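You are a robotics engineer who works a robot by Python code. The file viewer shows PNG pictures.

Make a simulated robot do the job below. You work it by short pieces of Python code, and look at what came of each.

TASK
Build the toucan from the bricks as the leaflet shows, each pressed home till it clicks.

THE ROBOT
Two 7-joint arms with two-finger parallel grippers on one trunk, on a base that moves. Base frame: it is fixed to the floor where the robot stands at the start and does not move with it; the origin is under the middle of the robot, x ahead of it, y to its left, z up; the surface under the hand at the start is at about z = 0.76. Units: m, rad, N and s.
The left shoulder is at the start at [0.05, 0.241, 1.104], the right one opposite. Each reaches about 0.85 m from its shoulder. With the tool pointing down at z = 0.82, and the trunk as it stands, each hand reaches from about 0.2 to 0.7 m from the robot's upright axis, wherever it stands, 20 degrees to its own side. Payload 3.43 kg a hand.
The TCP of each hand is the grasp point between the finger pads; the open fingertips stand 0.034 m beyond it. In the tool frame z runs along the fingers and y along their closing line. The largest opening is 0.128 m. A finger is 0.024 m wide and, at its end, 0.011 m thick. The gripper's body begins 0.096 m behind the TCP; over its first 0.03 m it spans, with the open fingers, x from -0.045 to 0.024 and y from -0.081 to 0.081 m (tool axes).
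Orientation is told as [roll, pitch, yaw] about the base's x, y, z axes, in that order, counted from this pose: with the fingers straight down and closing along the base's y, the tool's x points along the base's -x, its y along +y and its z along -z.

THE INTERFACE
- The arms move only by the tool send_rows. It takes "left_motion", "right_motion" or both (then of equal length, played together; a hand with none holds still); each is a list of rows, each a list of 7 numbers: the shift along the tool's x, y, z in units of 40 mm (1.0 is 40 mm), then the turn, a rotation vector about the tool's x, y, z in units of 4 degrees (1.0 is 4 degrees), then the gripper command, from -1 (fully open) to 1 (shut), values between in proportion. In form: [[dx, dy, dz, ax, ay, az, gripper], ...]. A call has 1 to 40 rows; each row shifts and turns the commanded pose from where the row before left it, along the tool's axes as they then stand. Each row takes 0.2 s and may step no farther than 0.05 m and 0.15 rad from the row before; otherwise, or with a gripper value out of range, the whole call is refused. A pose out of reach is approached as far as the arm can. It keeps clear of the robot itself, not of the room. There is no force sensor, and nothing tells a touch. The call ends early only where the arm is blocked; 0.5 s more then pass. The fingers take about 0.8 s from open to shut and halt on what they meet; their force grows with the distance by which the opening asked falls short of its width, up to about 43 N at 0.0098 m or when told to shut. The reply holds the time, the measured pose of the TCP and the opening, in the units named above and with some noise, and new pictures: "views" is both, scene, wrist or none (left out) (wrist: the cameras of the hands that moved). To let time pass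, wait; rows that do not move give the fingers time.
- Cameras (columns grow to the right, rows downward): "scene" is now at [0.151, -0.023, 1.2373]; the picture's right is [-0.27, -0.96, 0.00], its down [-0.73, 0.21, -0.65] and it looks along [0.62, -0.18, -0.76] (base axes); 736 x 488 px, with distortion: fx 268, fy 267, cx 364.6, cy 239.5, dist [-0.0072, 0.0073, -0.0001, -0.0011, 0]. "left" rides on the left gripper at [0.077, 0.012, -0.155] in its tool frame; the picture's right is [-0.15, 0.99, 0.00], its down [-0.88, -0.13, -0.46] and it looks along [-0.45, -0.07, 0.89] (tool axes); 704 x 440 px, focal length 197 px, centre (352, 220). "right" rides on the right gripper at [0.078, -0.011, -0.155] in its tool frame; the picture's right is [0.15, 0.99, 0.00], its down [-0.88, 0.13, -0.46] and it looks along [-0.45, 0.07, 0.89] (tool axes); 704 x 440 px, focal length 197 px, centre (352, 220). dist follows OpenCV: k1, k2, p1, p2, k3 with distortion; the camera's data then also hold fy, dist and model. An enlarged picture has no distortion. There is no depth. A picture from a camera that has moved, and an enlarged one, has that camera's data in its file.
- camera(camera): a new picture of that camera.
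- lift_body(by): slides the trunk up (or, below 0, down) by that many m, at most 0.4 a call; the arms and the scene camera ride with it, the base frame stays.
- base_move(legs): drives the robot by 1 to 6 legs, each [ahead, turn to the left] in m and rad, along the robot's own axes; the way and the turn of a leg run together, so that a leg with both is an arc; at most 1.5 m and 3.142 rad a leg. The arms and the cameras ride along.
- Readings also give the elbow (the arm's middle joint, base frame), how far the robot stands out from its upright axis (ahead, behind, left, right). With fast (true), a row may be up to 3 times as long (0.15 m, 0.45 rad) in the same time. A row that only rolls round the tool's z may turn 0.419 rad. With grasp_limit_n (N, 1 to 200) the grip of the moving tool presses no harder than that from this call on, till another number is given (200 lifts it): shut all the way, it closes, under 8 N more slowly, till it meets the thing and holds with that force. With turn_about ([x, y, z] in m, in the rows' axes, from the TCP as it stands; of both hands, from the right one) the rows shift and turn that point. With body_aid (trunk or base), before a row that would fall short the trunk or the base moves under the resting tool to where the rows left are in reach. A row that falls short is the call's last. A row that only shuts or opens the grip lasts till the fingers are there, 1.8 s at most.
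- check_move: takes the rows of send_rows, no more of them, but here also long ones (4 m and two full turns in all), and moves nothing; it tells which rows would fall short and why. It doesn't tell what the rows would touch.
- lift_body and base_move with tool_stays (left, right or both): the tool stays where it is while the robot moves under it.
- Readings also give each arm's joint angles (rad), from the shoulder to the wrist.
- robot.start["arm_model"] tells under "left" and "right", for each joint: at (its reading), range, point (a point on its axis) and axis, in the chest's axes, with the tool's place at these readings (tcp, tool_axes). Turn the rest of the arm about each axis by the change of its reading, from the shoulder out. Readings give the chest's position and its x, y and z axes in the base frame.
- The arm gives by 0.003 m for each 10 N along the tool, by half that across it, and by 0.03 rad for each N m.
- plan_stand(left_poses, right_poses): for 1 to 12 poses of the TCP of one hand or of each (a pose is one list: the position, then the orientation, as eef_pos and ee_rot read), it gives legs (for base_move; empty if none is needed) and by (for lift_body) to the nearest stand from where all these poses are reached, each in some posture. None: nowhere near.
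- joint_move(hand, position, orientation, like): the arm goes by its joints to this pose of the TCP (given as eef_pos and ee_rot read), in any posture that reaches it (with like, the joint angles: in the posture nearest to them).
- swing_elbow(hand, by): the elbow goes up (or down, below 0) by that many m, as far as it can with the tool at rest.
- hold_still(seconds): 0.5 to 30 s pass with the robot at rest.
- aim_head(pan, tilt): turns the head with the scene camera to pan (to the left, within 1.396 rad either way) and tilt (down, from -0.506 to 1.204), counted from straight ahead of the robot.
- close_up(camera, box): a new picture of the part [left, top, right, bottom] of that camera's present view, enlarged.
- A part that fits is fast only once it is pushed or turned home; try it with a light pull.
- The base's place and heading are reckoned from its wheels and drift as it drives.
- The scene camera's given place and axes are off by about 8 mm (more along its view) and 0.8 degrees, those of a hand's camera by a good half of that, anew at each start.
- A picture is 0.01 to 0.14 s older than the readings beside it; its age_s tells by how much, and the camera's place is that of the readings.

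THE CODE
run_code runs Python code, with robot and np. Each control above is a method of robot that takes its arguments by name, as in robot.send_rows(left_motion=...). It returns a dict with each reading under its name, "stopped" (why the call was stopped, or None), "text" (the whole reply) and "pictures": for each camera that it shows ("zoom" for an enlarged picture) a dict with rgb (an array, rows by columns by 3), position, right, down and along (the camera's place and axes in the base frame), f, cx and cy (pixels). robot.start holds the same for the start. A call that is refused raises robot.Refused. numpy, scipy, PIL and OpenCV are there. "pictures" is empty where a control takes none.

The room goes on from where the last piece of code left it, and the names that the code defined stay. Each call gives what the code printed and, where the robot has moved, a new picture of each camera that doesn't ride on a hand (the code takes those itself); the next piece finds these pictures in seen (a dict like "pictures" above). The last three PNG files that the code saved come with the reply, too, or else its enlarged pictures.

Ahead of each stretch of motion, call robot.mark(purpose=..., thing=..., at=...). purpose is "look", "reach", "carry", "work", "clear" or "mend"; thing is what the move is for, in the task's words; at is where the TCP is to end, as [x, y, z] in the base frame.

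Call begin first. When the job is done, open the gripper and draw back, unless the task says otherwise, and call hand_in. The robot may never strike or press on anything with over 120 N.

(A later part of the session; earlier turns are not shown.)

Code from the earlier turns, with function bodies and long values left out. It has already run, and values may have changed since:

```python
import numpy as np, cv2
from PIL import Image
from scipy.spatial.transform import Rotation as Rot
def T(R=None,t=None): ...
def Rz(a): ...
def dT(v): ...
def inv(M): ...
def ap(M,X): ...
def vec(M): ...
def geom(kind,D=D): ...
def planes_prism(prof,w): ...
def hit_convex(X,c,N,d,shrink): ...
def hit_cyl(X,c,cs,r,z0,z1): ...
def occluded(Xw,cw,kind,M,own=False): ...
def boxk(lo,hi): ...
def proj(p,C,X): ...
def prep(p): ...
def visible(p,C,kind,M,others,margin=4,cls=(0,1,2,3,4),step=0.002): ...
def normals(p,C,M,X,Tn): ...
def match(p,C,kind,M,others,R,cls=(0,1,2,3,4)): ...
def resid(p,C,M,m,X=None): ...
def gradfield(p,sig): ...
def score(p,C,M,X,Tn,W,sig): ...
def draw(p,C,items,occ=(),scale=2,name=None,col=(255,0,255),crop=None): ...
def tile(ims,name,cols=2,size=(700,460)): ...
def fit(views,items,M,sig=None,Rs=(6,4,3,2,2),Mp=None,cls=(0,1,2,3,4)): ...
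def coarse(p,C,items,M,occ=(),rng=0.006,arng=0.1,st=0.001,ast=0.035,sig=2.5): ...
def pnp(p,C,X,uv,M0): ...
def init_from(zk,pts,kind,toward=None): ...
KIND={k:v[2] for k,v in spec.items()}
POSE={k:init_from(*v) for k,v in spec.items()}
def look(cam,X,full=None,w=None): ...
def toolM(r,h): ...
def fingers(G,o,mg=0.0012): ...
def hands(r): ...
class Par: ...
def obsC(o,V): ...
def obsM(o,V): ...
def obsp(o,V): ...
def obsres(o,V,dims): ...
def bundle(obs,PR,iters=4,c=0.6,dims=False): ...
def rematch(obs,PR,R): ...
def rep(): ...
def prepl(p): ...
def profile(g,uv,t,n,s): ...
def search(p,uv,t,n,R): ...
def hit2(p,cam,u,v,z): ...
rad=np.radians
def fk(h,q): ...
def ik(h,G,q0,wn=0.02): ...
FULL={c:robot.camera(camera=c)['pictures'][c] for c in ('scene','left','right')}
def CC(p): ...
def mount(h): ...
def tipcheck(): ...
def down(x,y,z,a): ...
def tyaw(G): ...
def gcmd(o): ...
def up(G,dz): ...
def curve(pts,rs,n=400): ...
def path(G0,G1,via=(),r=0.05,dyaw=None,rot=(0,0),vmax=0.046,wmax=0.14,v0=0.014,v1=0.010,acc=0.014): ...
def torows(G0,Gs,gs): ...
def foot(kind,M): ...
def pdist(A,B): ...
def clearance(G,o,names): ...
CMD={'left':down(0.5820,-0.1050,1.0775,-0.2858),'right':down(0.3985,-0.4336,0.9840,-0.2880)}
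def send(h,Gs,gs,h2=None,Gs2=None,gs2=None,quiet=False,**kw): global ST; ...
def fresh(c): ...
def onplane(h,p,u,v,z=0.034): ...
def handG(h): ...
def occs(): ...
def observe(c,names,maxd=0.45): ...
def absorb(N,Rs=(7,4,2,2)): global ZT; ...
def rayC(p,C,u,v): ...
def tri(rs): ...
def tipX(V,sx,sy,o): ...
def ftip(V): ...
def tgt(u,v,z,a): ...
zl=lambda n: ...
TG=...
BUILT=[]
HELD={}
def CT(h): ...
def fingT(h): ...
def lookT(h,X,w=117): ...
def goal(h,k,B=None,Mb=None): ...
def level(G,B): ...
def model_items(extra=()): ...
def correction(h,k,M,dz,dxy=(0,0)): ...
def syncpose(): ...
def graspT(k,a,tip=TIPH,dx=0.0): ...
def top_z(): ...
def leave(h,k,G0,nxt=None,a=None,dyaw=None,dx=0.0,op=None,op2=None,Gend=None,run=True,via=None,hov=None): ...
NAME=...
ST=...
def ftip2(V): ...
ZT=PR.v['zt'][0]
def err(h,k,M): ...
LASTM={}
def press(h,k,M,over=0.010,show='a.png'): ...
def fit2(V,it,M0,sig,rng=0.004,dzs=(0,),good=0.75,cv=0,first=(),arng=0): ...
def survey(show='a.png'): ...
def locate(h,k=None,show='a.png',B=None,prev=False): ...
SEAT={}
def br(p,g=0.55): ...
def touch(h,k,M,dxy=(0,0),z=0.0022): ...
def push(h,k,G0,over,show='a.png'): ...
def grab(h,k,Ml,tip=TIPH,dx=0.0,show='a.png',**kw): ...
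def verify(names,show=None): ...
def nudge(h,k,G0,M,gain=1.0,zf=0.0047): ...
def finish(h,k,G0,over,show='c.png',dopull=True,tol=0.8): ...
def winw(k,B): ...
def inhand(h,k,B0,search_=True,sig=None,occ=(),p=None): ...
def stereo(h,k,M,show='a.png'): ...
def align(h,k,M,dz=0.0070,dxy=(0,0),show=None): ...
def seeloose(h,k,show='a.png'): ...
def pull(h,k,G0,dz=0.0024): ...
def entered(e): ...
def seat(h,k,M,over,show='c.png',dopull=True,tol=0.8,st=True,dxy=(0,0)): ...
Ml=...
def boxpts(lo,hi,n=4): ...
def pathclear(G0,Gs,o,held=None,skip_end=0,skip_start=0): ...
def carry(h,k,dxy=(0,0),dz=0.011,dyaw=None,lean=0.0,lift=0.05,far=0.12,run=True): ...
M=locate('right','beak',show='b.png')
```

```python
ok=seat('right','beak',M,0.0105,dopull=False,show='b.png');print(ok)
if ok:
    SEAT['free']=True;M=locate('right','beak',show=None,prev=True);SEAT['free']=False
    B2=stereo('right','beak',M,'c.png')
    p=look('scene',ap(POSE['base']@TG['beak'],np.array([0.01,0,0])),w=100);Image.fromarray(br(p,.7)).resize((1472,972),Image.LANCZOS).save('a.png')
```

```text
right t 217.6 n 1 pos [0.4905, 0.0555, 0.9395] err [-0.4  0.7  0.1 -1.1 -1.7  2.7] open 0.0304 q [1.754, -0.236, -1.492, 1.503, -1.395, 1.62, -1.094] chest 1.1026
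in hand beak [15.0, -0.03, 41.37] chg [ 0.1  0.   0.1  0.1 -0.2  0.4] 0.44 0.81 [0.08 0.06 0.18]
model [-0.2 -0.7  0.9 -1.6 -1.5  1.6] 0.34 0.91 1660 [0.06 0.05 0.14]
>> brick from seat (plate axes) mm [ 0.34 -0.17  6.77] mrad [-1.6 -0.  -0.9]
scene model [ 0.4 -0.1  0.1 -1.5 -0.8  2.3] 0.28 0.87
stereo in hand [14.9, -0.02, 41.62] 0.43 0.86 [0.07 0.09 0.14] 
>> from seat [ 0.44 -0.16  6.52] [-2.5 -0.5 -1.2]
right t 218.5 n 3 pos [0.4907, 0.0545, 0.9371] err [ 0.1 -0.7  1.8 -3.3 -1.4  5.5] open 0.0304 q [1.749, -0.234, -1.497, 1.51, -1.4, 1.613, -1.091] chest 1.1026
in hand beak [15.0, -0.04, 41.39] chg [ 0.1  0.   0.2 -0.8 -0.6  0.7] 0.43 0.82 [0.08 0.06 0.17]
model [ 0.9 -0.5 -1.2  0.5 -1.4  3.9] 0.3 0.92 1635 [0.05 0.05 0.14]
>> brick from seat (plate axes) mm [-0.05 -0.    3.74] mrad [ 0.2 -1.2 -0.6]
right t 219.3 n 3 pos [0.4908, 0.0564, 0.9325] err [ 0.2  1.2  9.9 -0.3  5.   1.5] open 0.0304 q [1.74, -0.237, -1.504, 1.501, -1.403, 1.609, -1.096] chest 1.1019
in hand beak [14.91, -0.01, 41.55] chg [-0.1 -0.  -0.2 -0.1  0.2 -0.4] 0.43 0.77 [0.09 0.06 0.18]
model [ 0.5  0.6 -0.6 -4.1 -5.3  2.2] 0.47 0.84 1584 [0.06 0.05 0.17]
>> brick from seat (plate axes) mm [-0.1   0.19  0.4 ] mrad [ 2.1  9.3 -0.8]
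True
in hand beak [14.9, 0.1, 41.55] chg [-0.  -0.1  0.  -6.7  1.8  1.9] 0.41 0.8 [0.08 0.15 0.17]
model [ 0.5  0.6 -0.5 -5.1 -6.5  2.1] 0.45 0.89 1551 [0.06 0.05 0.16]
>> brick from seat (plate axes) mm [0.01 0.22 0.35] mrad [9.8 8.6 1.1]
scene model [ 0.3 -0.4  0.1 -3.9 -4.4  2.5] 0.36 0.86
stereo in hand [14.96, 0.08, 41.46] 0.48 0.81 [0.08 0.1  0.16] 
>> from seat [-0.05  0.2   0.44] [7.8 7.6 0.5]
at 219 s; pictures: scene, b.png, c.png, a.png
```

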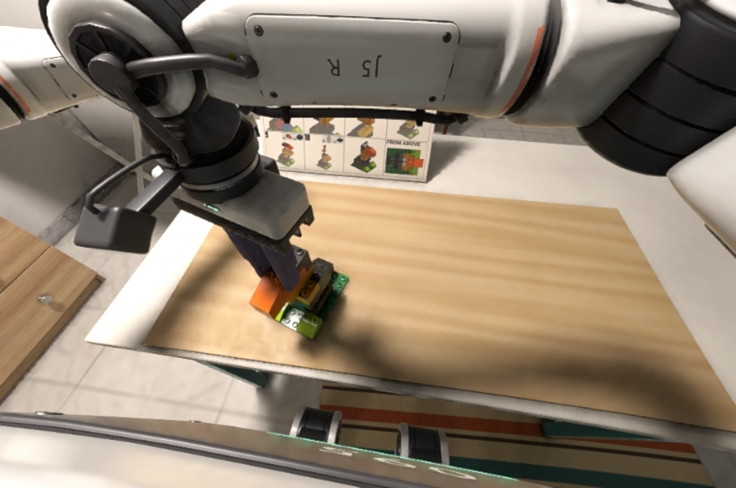

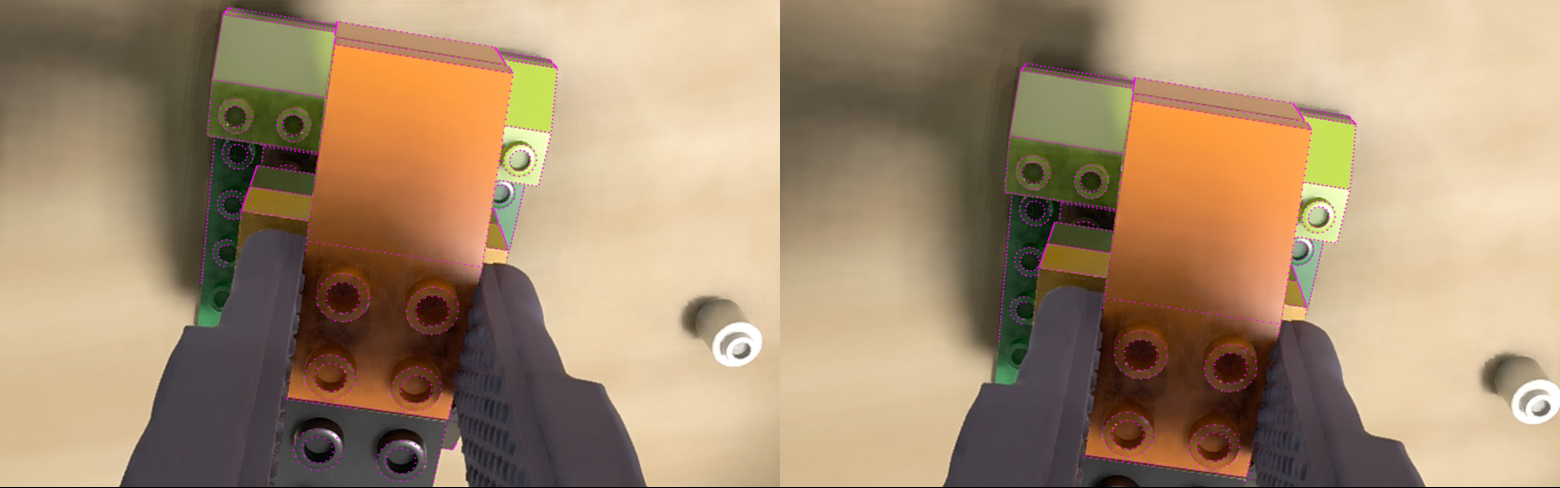

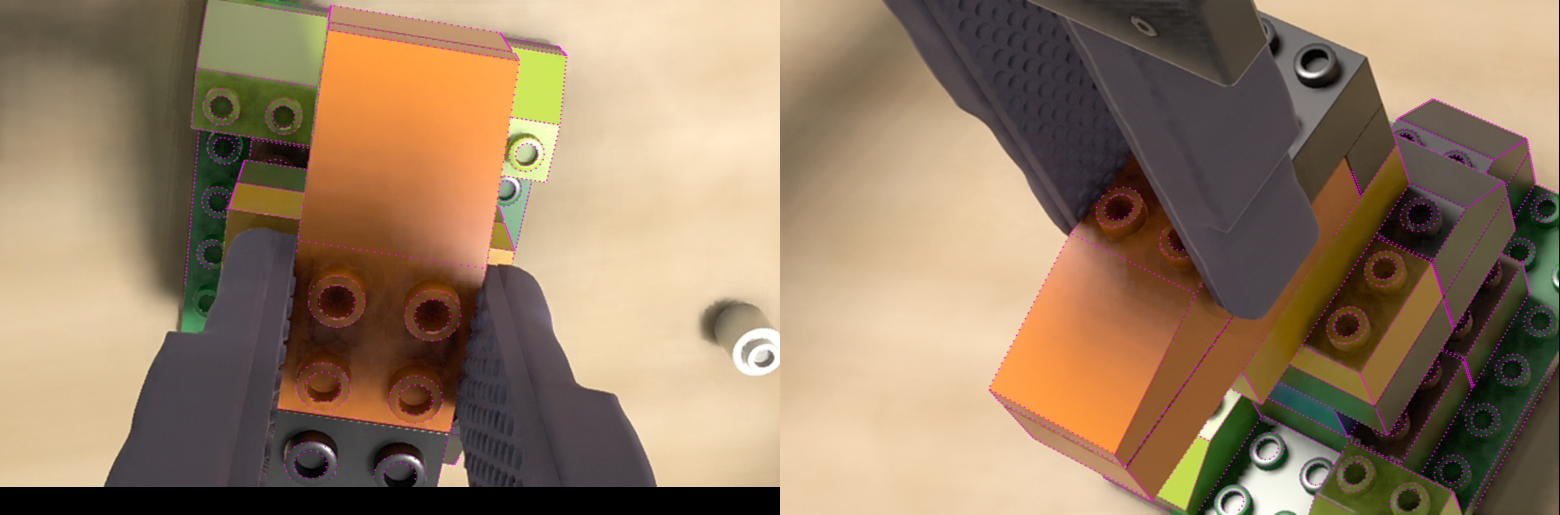

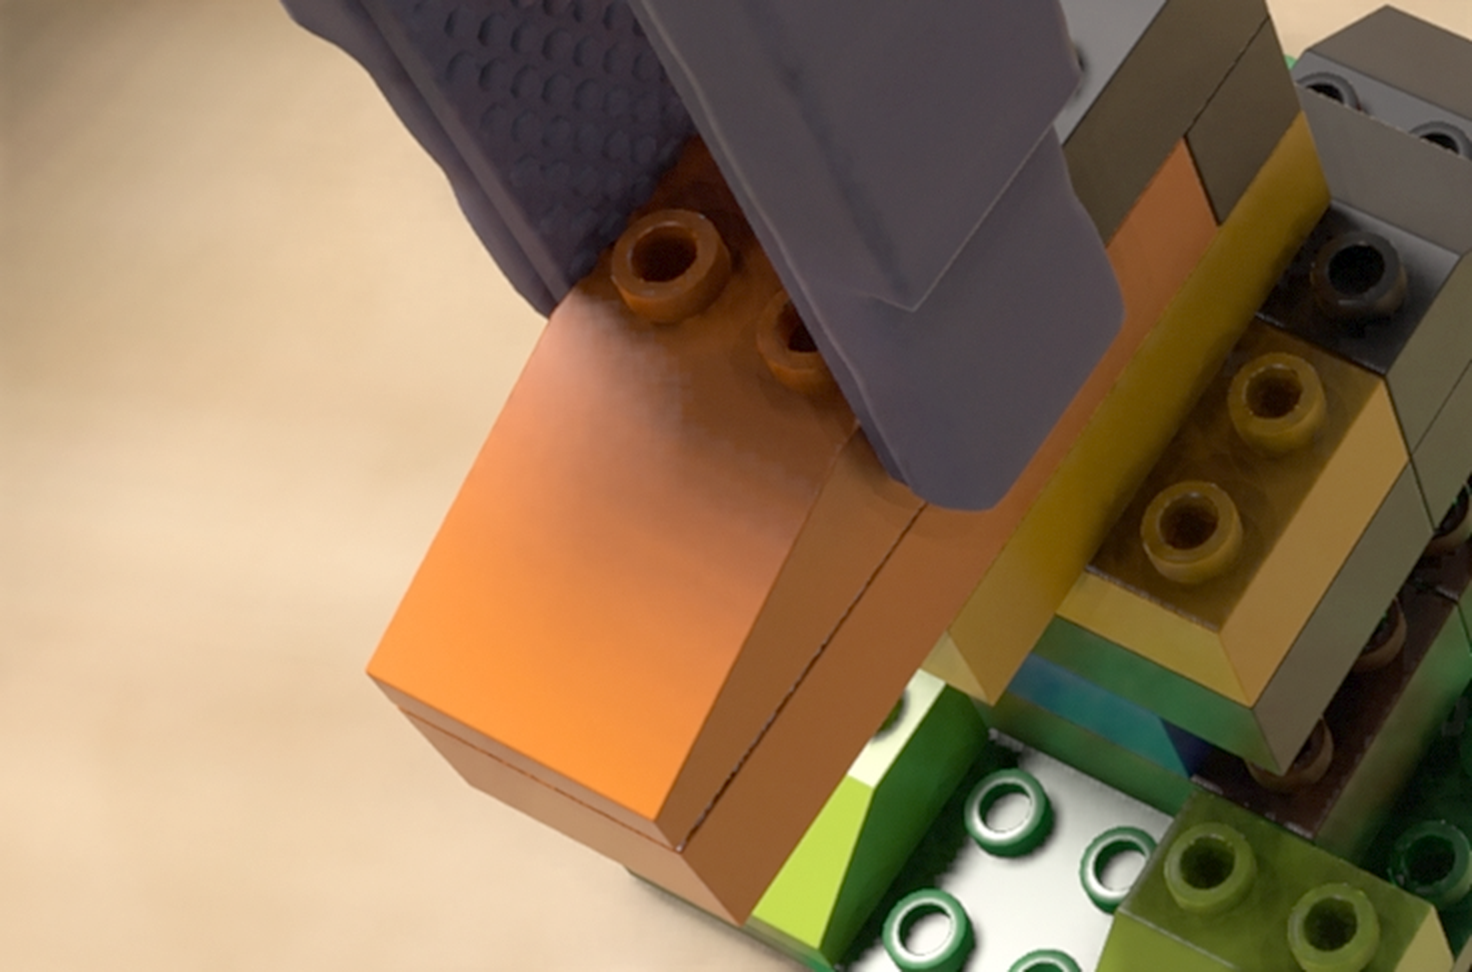

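```python
ok=pull('right','beak',SEAT['G0'],dz=0.0015);M=LASTM['right']
B2=stereo('right','beak',M,None)
p=look('scene',ap(POSE['base']@TG['beak'],np.array([0.01,0,0])),w=100);Image.fromarray(br(p,.7)).resize((1472,972),Image.LANCZOS).save('a.png')
```

```text
in hand beak [14.94, -0.01, 41.5] chg [ 0.   0.1  0.   6.7 -1.8 -1.6] 0.4 0.8 [0.07 0.06 0.16]
model [  3.4  -1.1   1.4  -4.9 -13.5   2.1] 0.38 0.88 1563 [0.06 0.05 0.16]
>> brick from seat (plate axes) mm [-0.01  0.06  0.44] mrad [ 3.2 11.2 -0. ]
hand rose 2.3 gap grew 0.09
scene model [  2.8  -1.3   1.5  -4.4 -10.7   1.9] 0.34 0.86
stereo in hand [15.04, -0.04, 41.34] 0.43 0.85 [0.08 0.09 0.15] 
>> from seat [-0.11  0.03  0.61] [ 2.  10.4 -0.9]
at 220 s; pictures: scene, a.png
```

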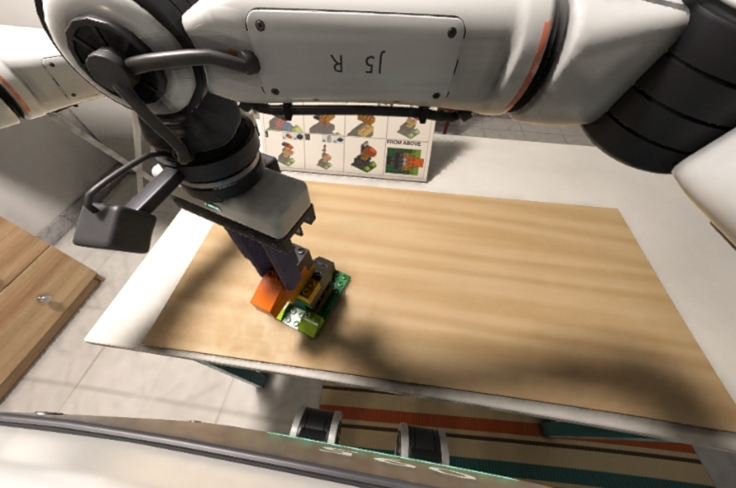

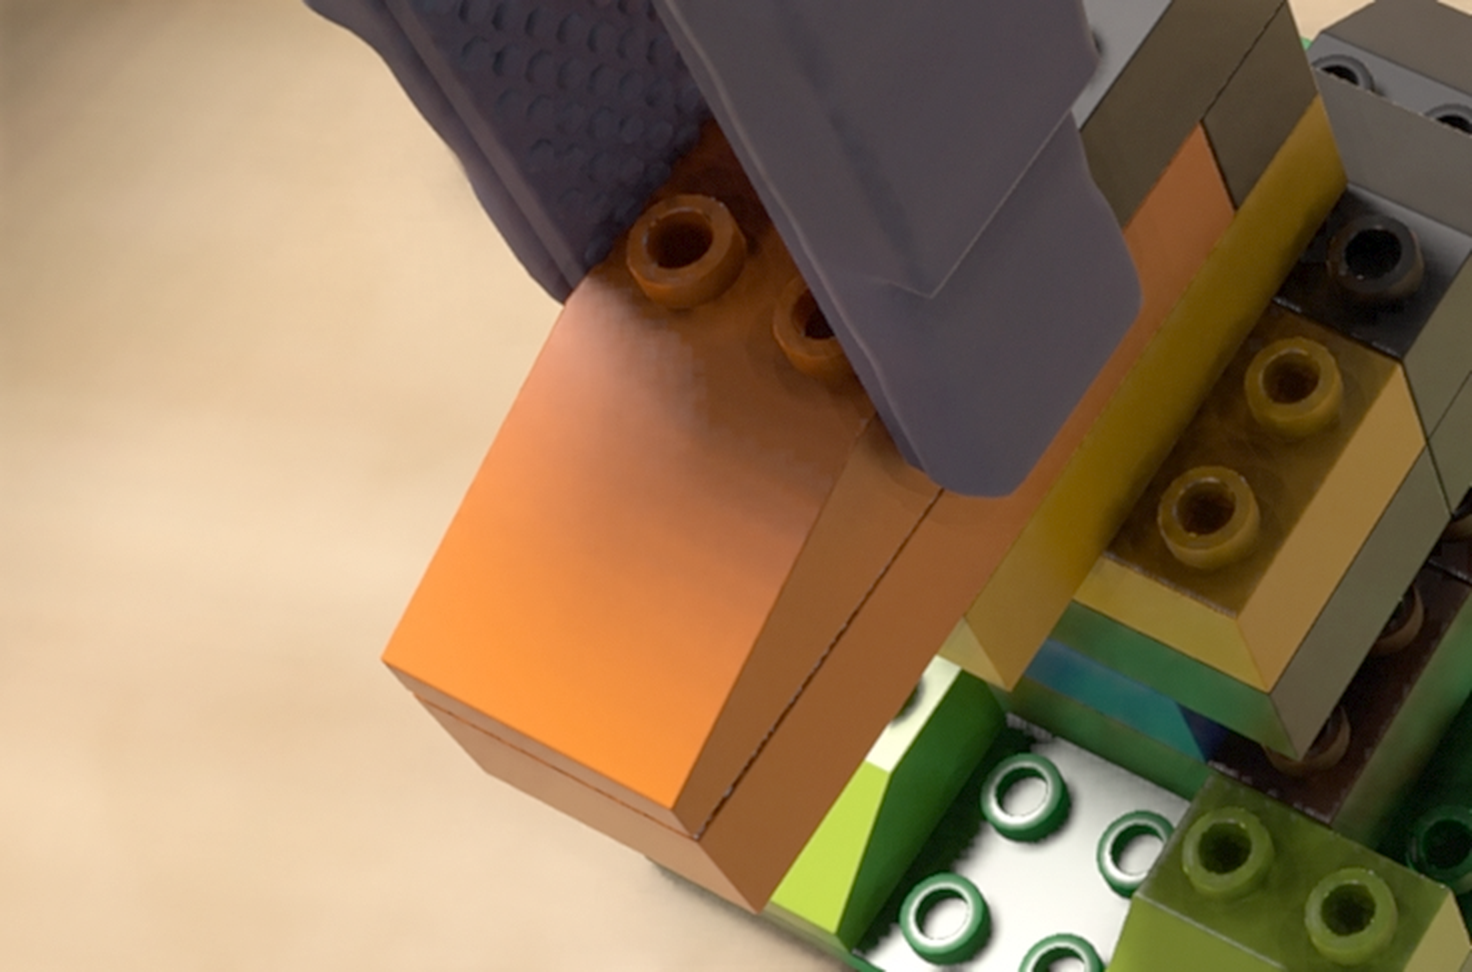

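```python
def seams(name='a.png',pts=((0.016,-0.016,0.115),(0.016,-0.032,0.064),(-0.016,-0.032,0.04),(-0.06,-0.016,0.118)),w=44):
    fresh('scene');tile([br(look('scene',ap(POSE['base'],np.array(X)),w=w),.6) for X in pts],name,2,(760,502))
seams()
```

```text
at 220 s; pictures: a.png
```

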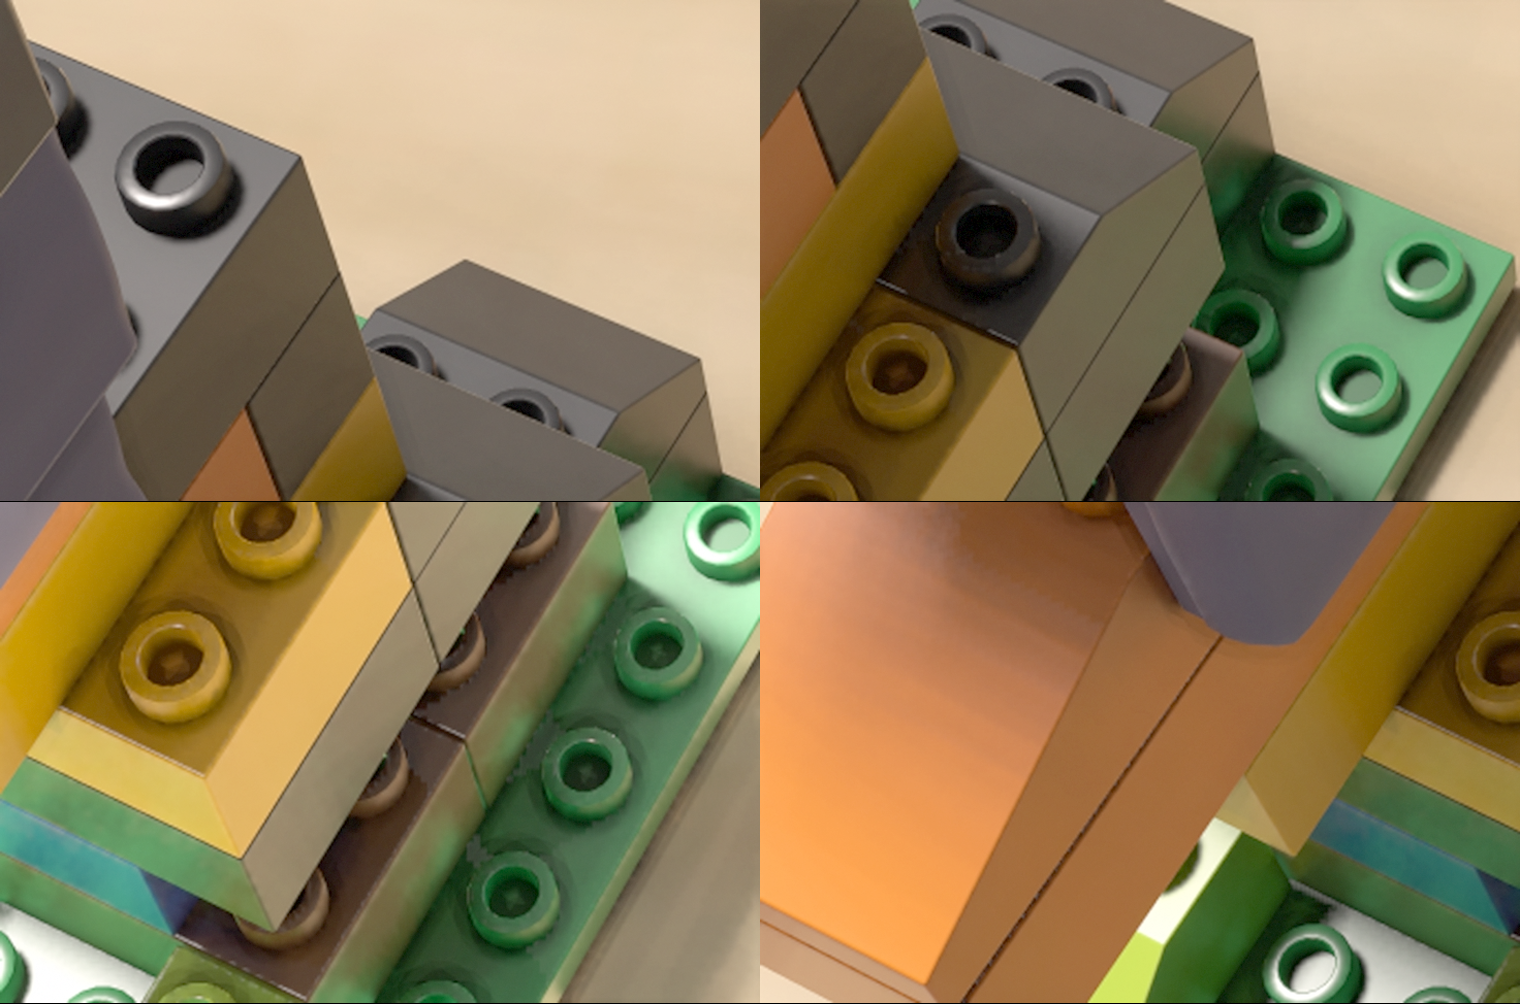

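```python
G0=SEAT['G0'];c=ap(G0,np.array([0,0,0.03]));ax=POSE['base'][:3,1]
G0p=T(t=c)@T(Rot.from_rotvec(-0.008*ax).as_matrix())@T(t=-c)@G0
robot.mark(purpose='work',thing=NAME['beak'],at=[float(x) for x in G0[:3,3]])
send('right',[up(G0,-0.003),up(G0p,-0.008),up(G0p,-0.011),up(G0p,-0.0135)],1.0,nocheck=True);fresh('right')
SEAT['free']=True;M=locate('right','beak',show=None,prev=True);SEAT['free']=False
B2=stereo('right','beak',M,None)
seams()
```

```text
right t 221.4 n 4 pos [0.4886, 0.0551, 0.9326] err [-1.8 -0.2 13.   2.2 -3.9  2.6] open 0.0304 q [1.744, -0.234, -1.506, 1.518, -1.412, 1.606, -1.084] chest 1.1027
in hand beak [14.89, 0.08, 41.53] chg [-0.1 -0.1 -0.  -5.9  1.7  1.6] 0.39 0.81 [0.08 0.14 0.17]
model [  2.8  -0.6  -0.5   0.  -17.3   2.4] 0.5 0.8 1562 [0.06 0.06 0.18]
>> brick from seat (plate axes) mm [0.16 0.22 0.13] mrad [10.6  6.   0.5]
scene model [ 1.8 -1.2 -0.1 -2.1 -8.9  1. ] 0.4 0.82
stereo in hand [14.89, 0.07, 41.49] 0.47 0.68 [0.08 0.1  0.16] 
>> from seat [0.15 0.22 0.17] [8.6 5.3 0.2]
at 221 s; pictures: scene, a.png
```

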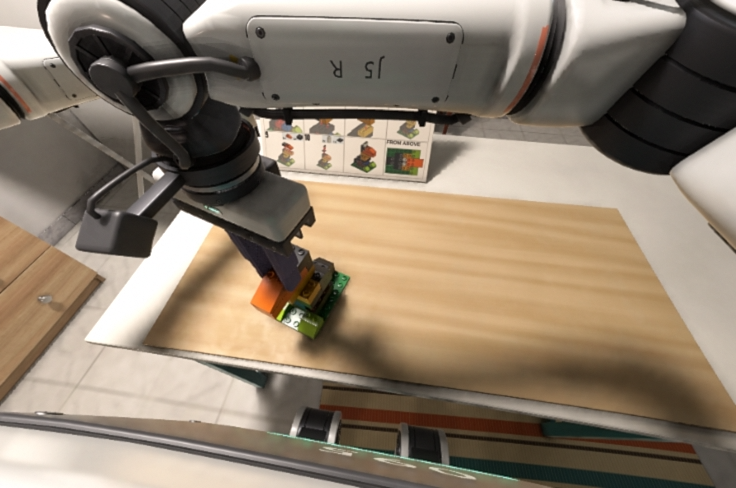

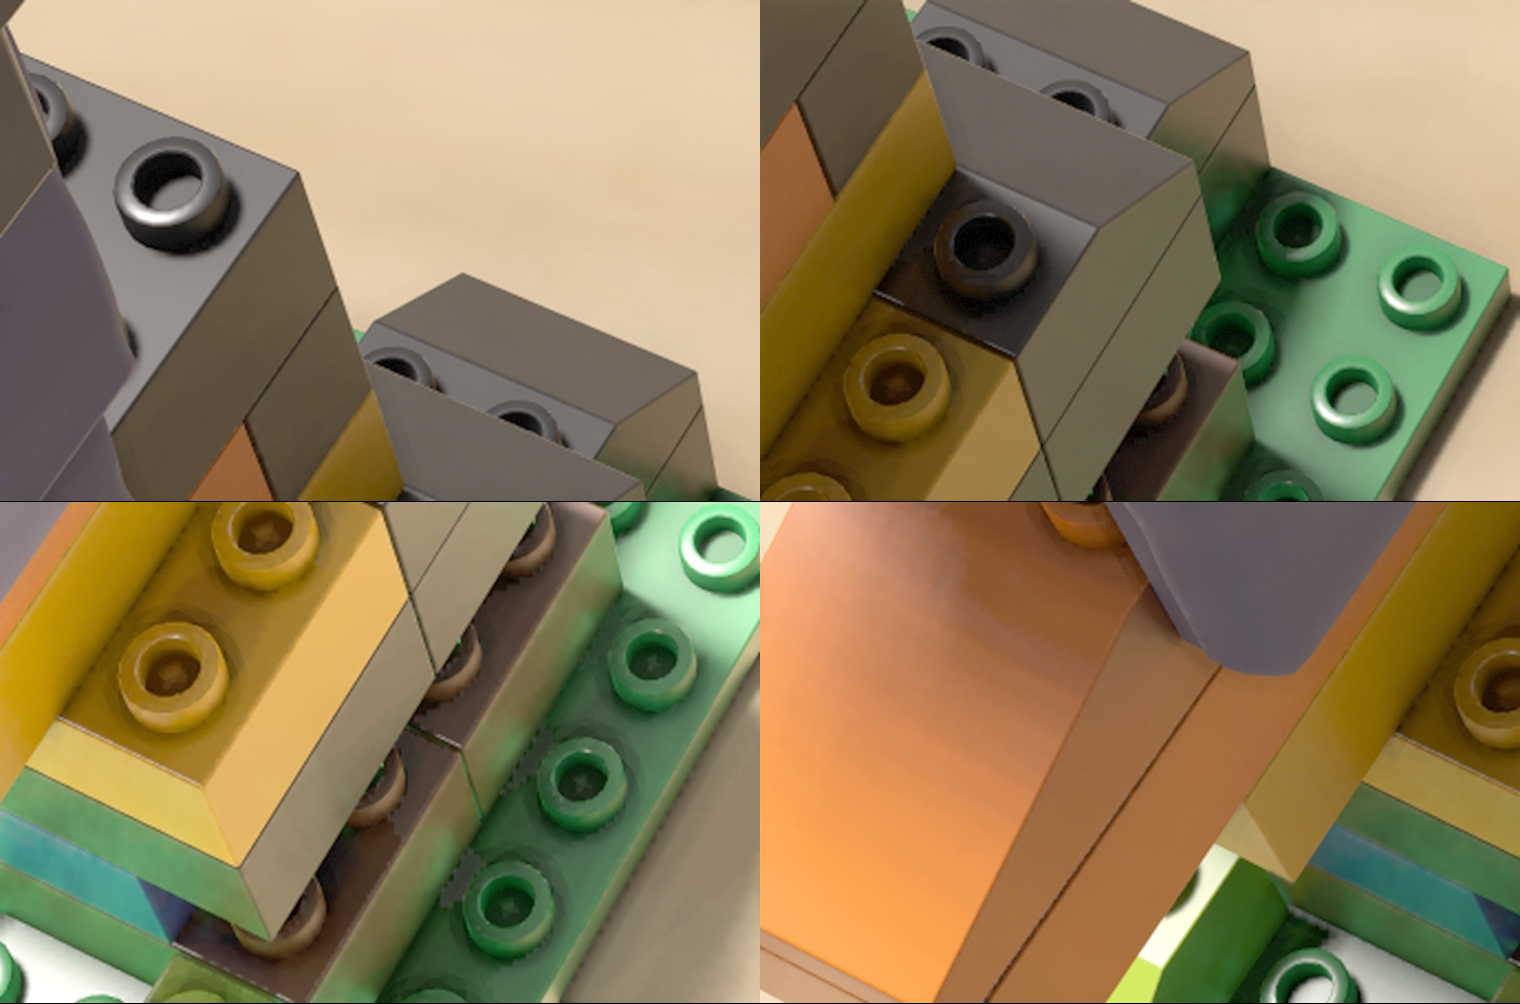

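```python
def pitched(G0,th,dx=0,dy=0):
    c=ap(G0,np.array([0,0,0.03]));ax=POSE['base'][:3,1]
    return T(t=c+POSE['base'][:3,:3]@np.array([dx,dy,0]))@T(Rot.from_rotvec(th*ax).as_matrix())@T(t=-c)@G0
G0q=pitched(G0,-0.013,dx=0.0022,dy=-0.0003)
send('right',[up(G0q,-0.0135)],1.0,nocheck=True);fresh('right')
SEAT['free']=True;M=locate('right','beak',show=None,prev=True);SEAT['free']=False
B2=stereo('right','beak',M,None)
seams()
```

```text
right t 221.8 n 1 pos [0.4887, 0.055, 0.9326] err [-3.3  1.1 13.   5.   0.3  2.6] open 0.0304 q [1.744, -0.232, -1.506, 1.517, -1.412, 1.604, -1.086] chest 1.1026
in hand beak [14.9, 0.09, 41.54] chg [ 0.  -0.  -0.  -0.3 -0.2  0.2] 0.37 0.81 [0.08 0.14 0.17]
model [  2.5  -0.7  -0.7  -1.1 -14.2   2. ] 0.47 0.84 1657 [0.06 0.05 0.17]
>> brick from seat (plate axes) mm [0.08 0.2  0.18] mrad [12.3  3.9  1.1]
scene model [ 1.9 -1.2  0.  -2.8 -8.4  0.8] 0.4 0.84
stereo in hand [14.87, 0.07, 41.56] 0.45 0.69 [0.08 0.1  0.16] 
>> from seat [0.11 0.18 0.17] [10.3  2.8  0.6]
at 222 s; pictures: scene, a.png
```

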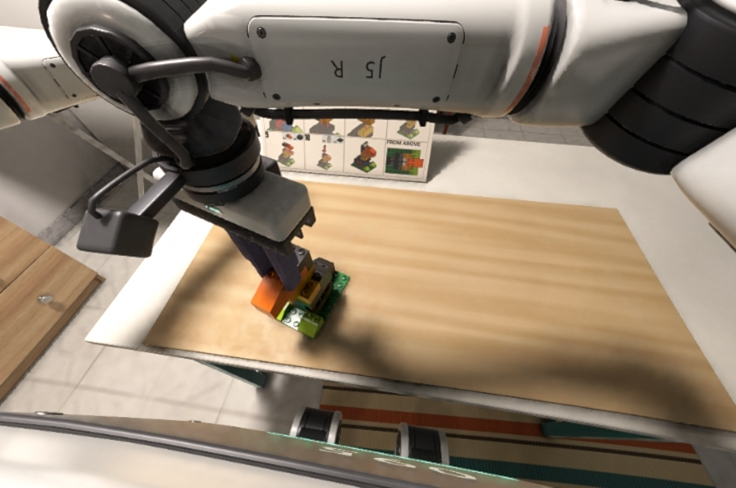

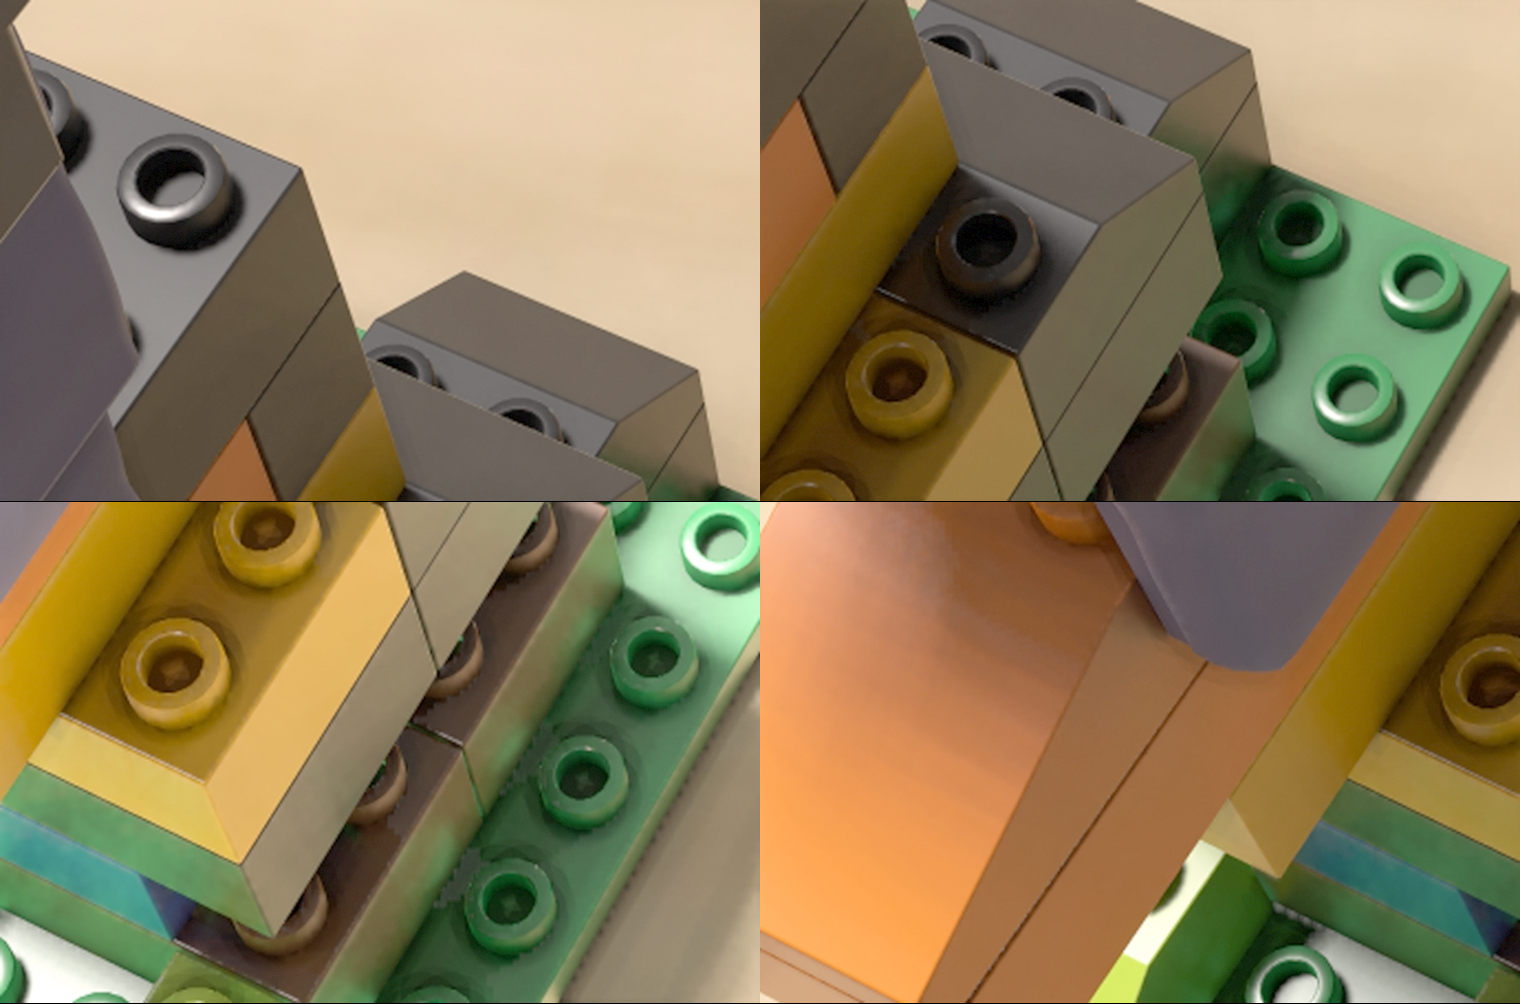

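```python
def layers(groups,extra=(),h=None):
    fresh('scene');fresh('left');fresh('right');oc=occs();names=['base']+BUILT+list(extra);it=model_items(extra);zc=(top_z()-ZT)/2
    pa=look('scene',POSE['base'][:3,3]+[0,0,zc*0.9],w=135+zc*900);C=CC(pa)
    ps=[look('scene',ap(POSE['base'],np.array(X)),w=122) for X in((0.02,-0.02,0.02),(-0.04,-0.01,0.01),(0.01,0,0.1),(-0.045,0,0.12))]
    M0=POSE['base'] if h is None else handG(h)@LASTM[h]
    M,info=fit2([(p,C,oc) for p in [pa]+ps],it,M0,[.003,.003,.002,.02,.02,.01],dzs=(0,.0015,-.0015))
    print('all',np.round(vec(inv(POSE['base'])@M)*1000,1),info['med'],info['inl'])
    for g in groups:
        gi=[x for x,n in zip(it,names) if n in g];o2=oc+[(kk,M@L) for (kk,L),n in zip(it,names) if n not in g]
        c=T(t=np.mean([L[:3,3] for kk,L in gi],0))
        Mg,info=fit([(p,C,o2) for p in ps],[(kk,inv(c)@L) for kk,L in gi],M@c,sig=[.0003,.0003,.002,.02,.02,.01],Rs=(3,2,2,2))
        print(g,np.round(vec(inv(M@c)@Mg)*1000,2),info['med'],info['inl'],info['sd'][2:5])
    return M
_=layers([['base','brownA','brownB','limeA','limeB','k22A','ksl2'],['k24A','k24B','ksl4','yelB'],['yelA','k12','or25','k22B'],['or25'],['beak']],['beak'],'right')
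```

```text
all [  1.8  -1.3   0.3  -2.2 -10.    0.3] 0.44 0.81
['base', 'brownA', 'brownB', 'limeA', 'limeB', 'k22A', 'ksl2'] [-0.11  0.03 -0.02  1.43 13.37  4.18] 0.32 0.84 [0.2  1.82 1.4 ]
['k24A', 'k24B', 'ksl4', 'yelB'] [ 0.15 -0.1   0.08  0.34  1.2  -2.81] 0.32 0.88 [0.42 2.07 2.01]
['yelA', 'k12', 'or25', 'k22B'] [-0.04  0.02 -0.09  0.16 -5.8  -0.55] 0.14 0.97 [0.47 5.57 4.13]
['or25'] [-0.04 -0.03 -0.16 -1.98 -6.28 -0.8 ] 0.14 0.97 [ 0.64 17.79  7.53]
['beak'] [-0.14  0.04 -0.07  0.29  3.37 -1.53] 0.36 0.83 [0.39 5.23 6.65]
at 222 s; pictures: 1204_zoom.png, 1205_zoom.png, 1206_zoom.png
```

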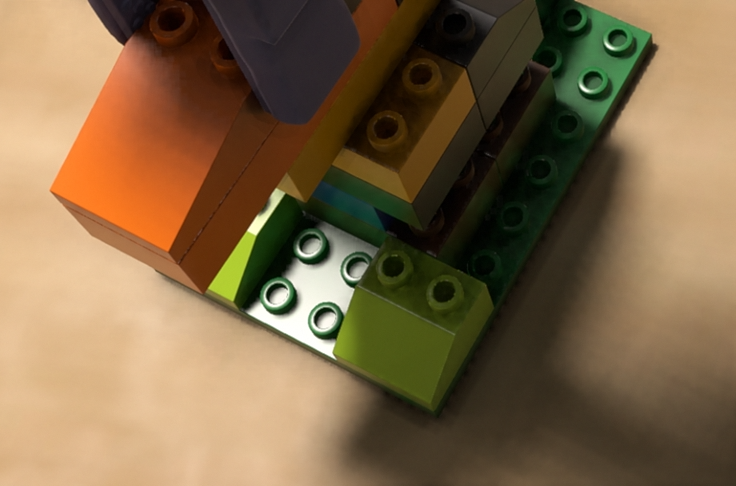

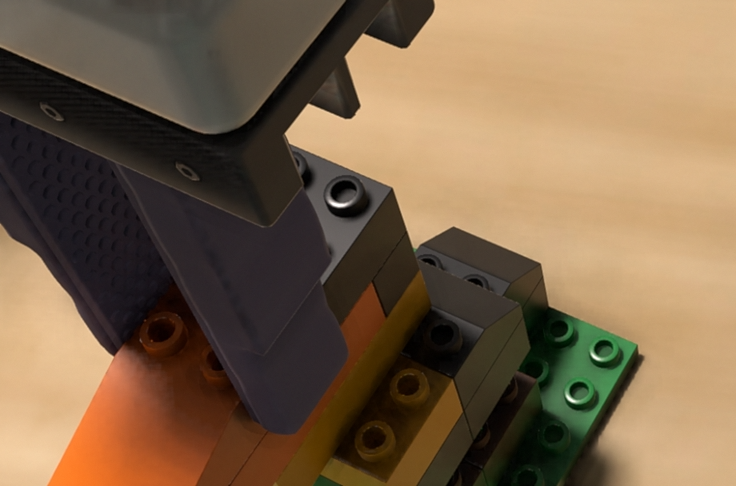

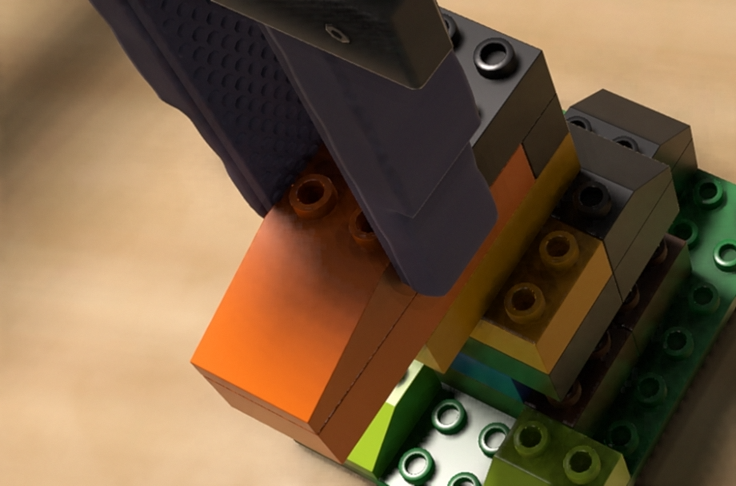

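```python
G0r=pitched(G0,-0.004,dx=0.0008)
send('right',[up(G0r,-0.007),up(G0r,-0.001)],1.0,nocheck=True);fresh('right')
SEAT['free']=True;M=locate('right','beak',show=None,prev=True);SEAT['free']=False
GRP=[['base','brownA','brownB','limeA','limeB','k22A','ksl2'],['k24A','k24B','ksl4','yelB'],['yelA','k12','or25','k22B'],['beak']]
_=layers(GRP,['beak'],'right')
seams()
```

```text
right t 222.4 n 2 pos [0.4917, 0.0542, 0.9328] err [ 0.5 -0.6  0.7  0.6 -2.8  1.5] open 0.0304 q [1.747, -0.234, -1.504, 1.511, -1.408, 1.607, -1.087] chest 1.1012
in hand beak [14.9, 0.1, 41.53] chg [ 0.  -0.   0.  -0.8  0.3 -0. ] 0.38 0.82 [0.08 0.14 0.17]
model [  1.8   0.3   0.   -4.2 -11.9   3.2] 0.45 0.85 1659 [0.06 0.05 0.17]
>> brick from seat (plate axes) mm [0.02 0.17 0.26] mrad [12.6  3.3  1.2]
all [ 2.1 -0.2  0.3 -3.9 -7.6  0.5] 0.42 0.82
['base', 'brownA', 'brownB', 'limeA', 'limeB', 'k22A', 'ksl2'] [-0.07  0.07 -0.05  2.7  11.51  3.95] 0.32 0.84 [0.19 1.82 1.37]
['k24A', 'k24B', 'ksl4', 'yelB'] [ 0.12 -0.11  0.08  0.55  1.02 -2.65] 0.32 0.85 [0.41 2.08 1.98]
['yelA', 'k12', 'or25', 'k22B'] [-0.04  0.04 -0.11 -0.62 -5.44 -0.75] 0.15 0.96 [0.44 5.42 4.07]
['beak'] [-0.13  0.05 -0.04 -0.05  3.8  -1.51] 0.34 0.83 [0.39 5.52 7.06]
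at 222 s; pictures: scene, a.png
```

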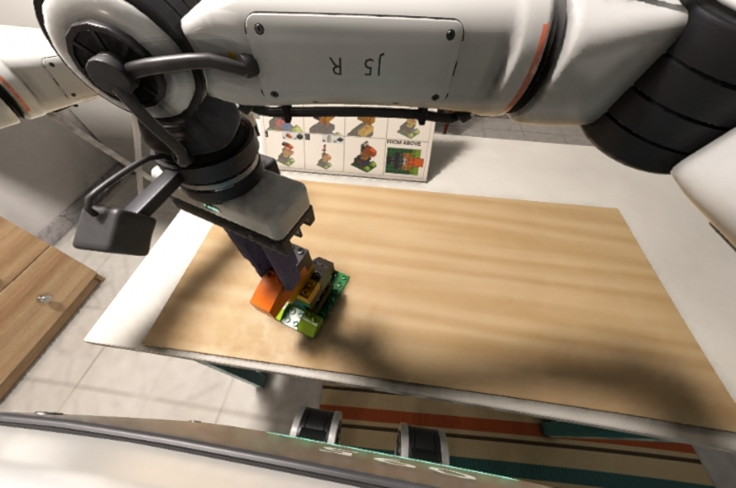

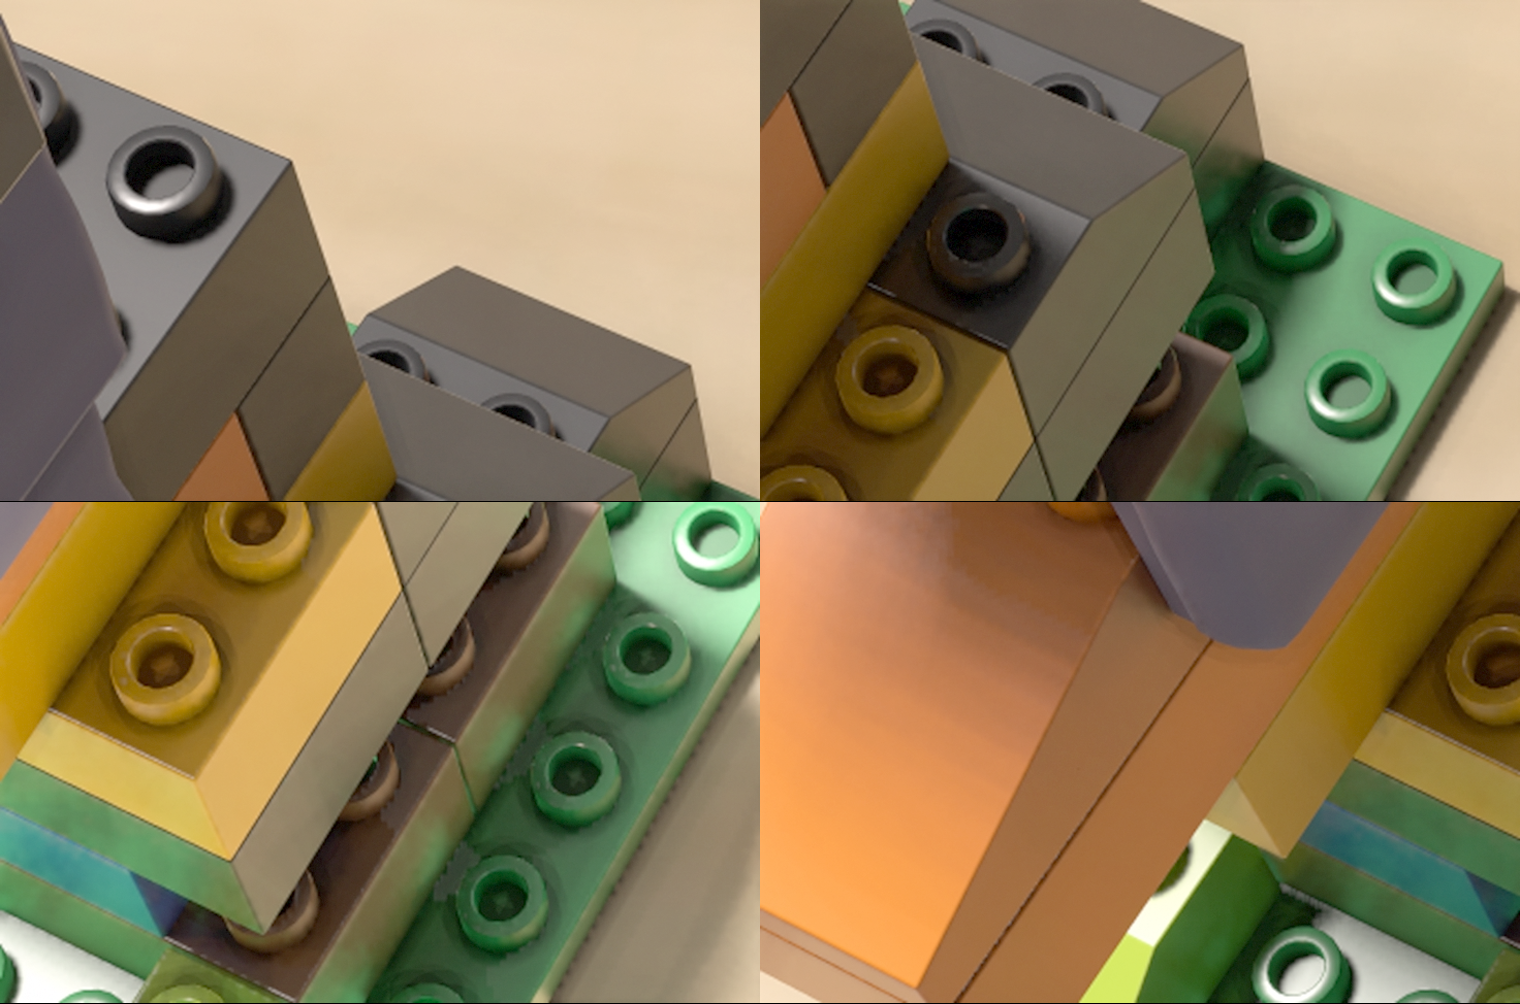

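```python
import glob,os
fs=sorted(glob.glob('*_zoom.png'),key=lambda s:int(s.split('_')[0]));print(len(fs),fs[-3:])
im=Image.open(fs[-1]);print(im.info)
```

```text
0 []
Traceback (most recent call last):
  File "code83", line 4, in <module>
    im=Image.open(fs[-1]);print(im.info)
                  ~~^^^^
IndexError: list index out of range
at 222 s; pictures: none, as the robot has not moved
```

```python
print(os.getcwd());print(sorted(os.listdir('.'))[:60])
```

```text
/workdir/runs/start0
['.link', '.mark', '.new', '.shown', 'a.png', 'b.png', 'c.png', 'left.png', 'lib.py', 'lib2.py', 'lib2b.py', 'lib3.py', 'lib4.py', 'now.json', 'pics', 'printed.txt', 'scene.png']
at 222 s; pictures: none, as the robot has not moved
```

```python
fs=sorted(glob.glob('pics/*_zoom.png'),key=lambda s:int(os.path.basename(s).split('_')[0]));print(len(fs),fs[-3:])
if fs:
    im=Image.open(fs[-1]);print(im.info)
```

```text
709 ['pics/1224_zoom.png', 'pics/1225_zoom.png', 'pics/1226_zoom.png']
{}
at 222 s; pictures: none, as the robot has not moved
```

```python
POSE['base']=POSE['base']@T(t=[0.002,-0.0002,0])
Gpark=down(0.395,-0.205,0.85,rad(-33.7))
Gs,gs=leave('right','beak',up(G0r,-0.0005),Gend=Gpark,op2=0.128,run=False)
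print(pathclear(CMD['right'],Gs,0.042))
gs=[gs[0] if i<4 else -1.0 for i in range(len(Gs))]
robot.mark(purpose='clear',thing=NAME['beak'],at=[float(x) for x in Gpark[:3,3]])
send('right',Gs,gs)
_=layers(GRP);verify(['beak','or25','k22B','yelA','yelB','ksl4'])
fresh('right');Image.fromarray(FULL['right']['rgb']).save('b.png')
p=look('right',POSE['base'][:3,3]+[0,0,0.07],w=260);Image.fromarray(br(p,.7)).resize((1408,880),Image.LANCZOS).save('c.png')
seams()
```

```text
[5, 8, 25, 32, 66, 103, 129, 155, 171, 175]
right t 225.7 n 10 pos [0.3976, -0.2036, 0.851] err [ 2.6  1.4  1.  -0.8  4.2  5.2] open 0.128 q [1.52, 0.705, -1.595, 2.368, -1.635, 1.56, -1.182] chest 1.1052
all [ 0.2  0.5 -0.1 -3.8 -7.9  1.3] 0.4 0.82
['base', 'brownA', 'brownB', 'limeA', 'limeB', 'k22A', 'ksl2'] [-0.14 -0.03  0.27  3.04 11.15  3.33] 0.33 0.85 [0.2  1.83 1.42]
['k24A', 'k24B', 'ksl4', 'yelB'] [ 0.13 -0.19  0.21  1.53  1.34 -3.69] 0.34 0.86 [0.43 2.11 2.03]
['yelA', 'k12', 'or25', 'k22B'] [-0.07 -0.11  0.2  -2.85 -2.53 -0.69] 0.29 0.84 [0.22 1.85 2.1 ]
['beak'] [-0.1  -0.09  0.25  1.9   2.23 -1.92] 0.28 0.85 [0.26 3.23 3.99]
model moved [-0.3  0.5  0.4 -1.8 -3.6  3.4] 0.48 0.81
model at [0.5194 0.0365 0.771 ] -33.53
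heights {'beak': (np.float64(-0.14), 0.72), 'or25': (np.float64(-0.07), 0.91), 'k22B': (np.float64(-0.33), 0.57), 'yelA': (np.float64(-0.05), 0.92), 'yelB': (np.float64(0.04), 0.92), 'ksl4': (np.float64(-0.31), 0.77)}
at 226 s; pictures: scene, b.png, c.png, a.png
```

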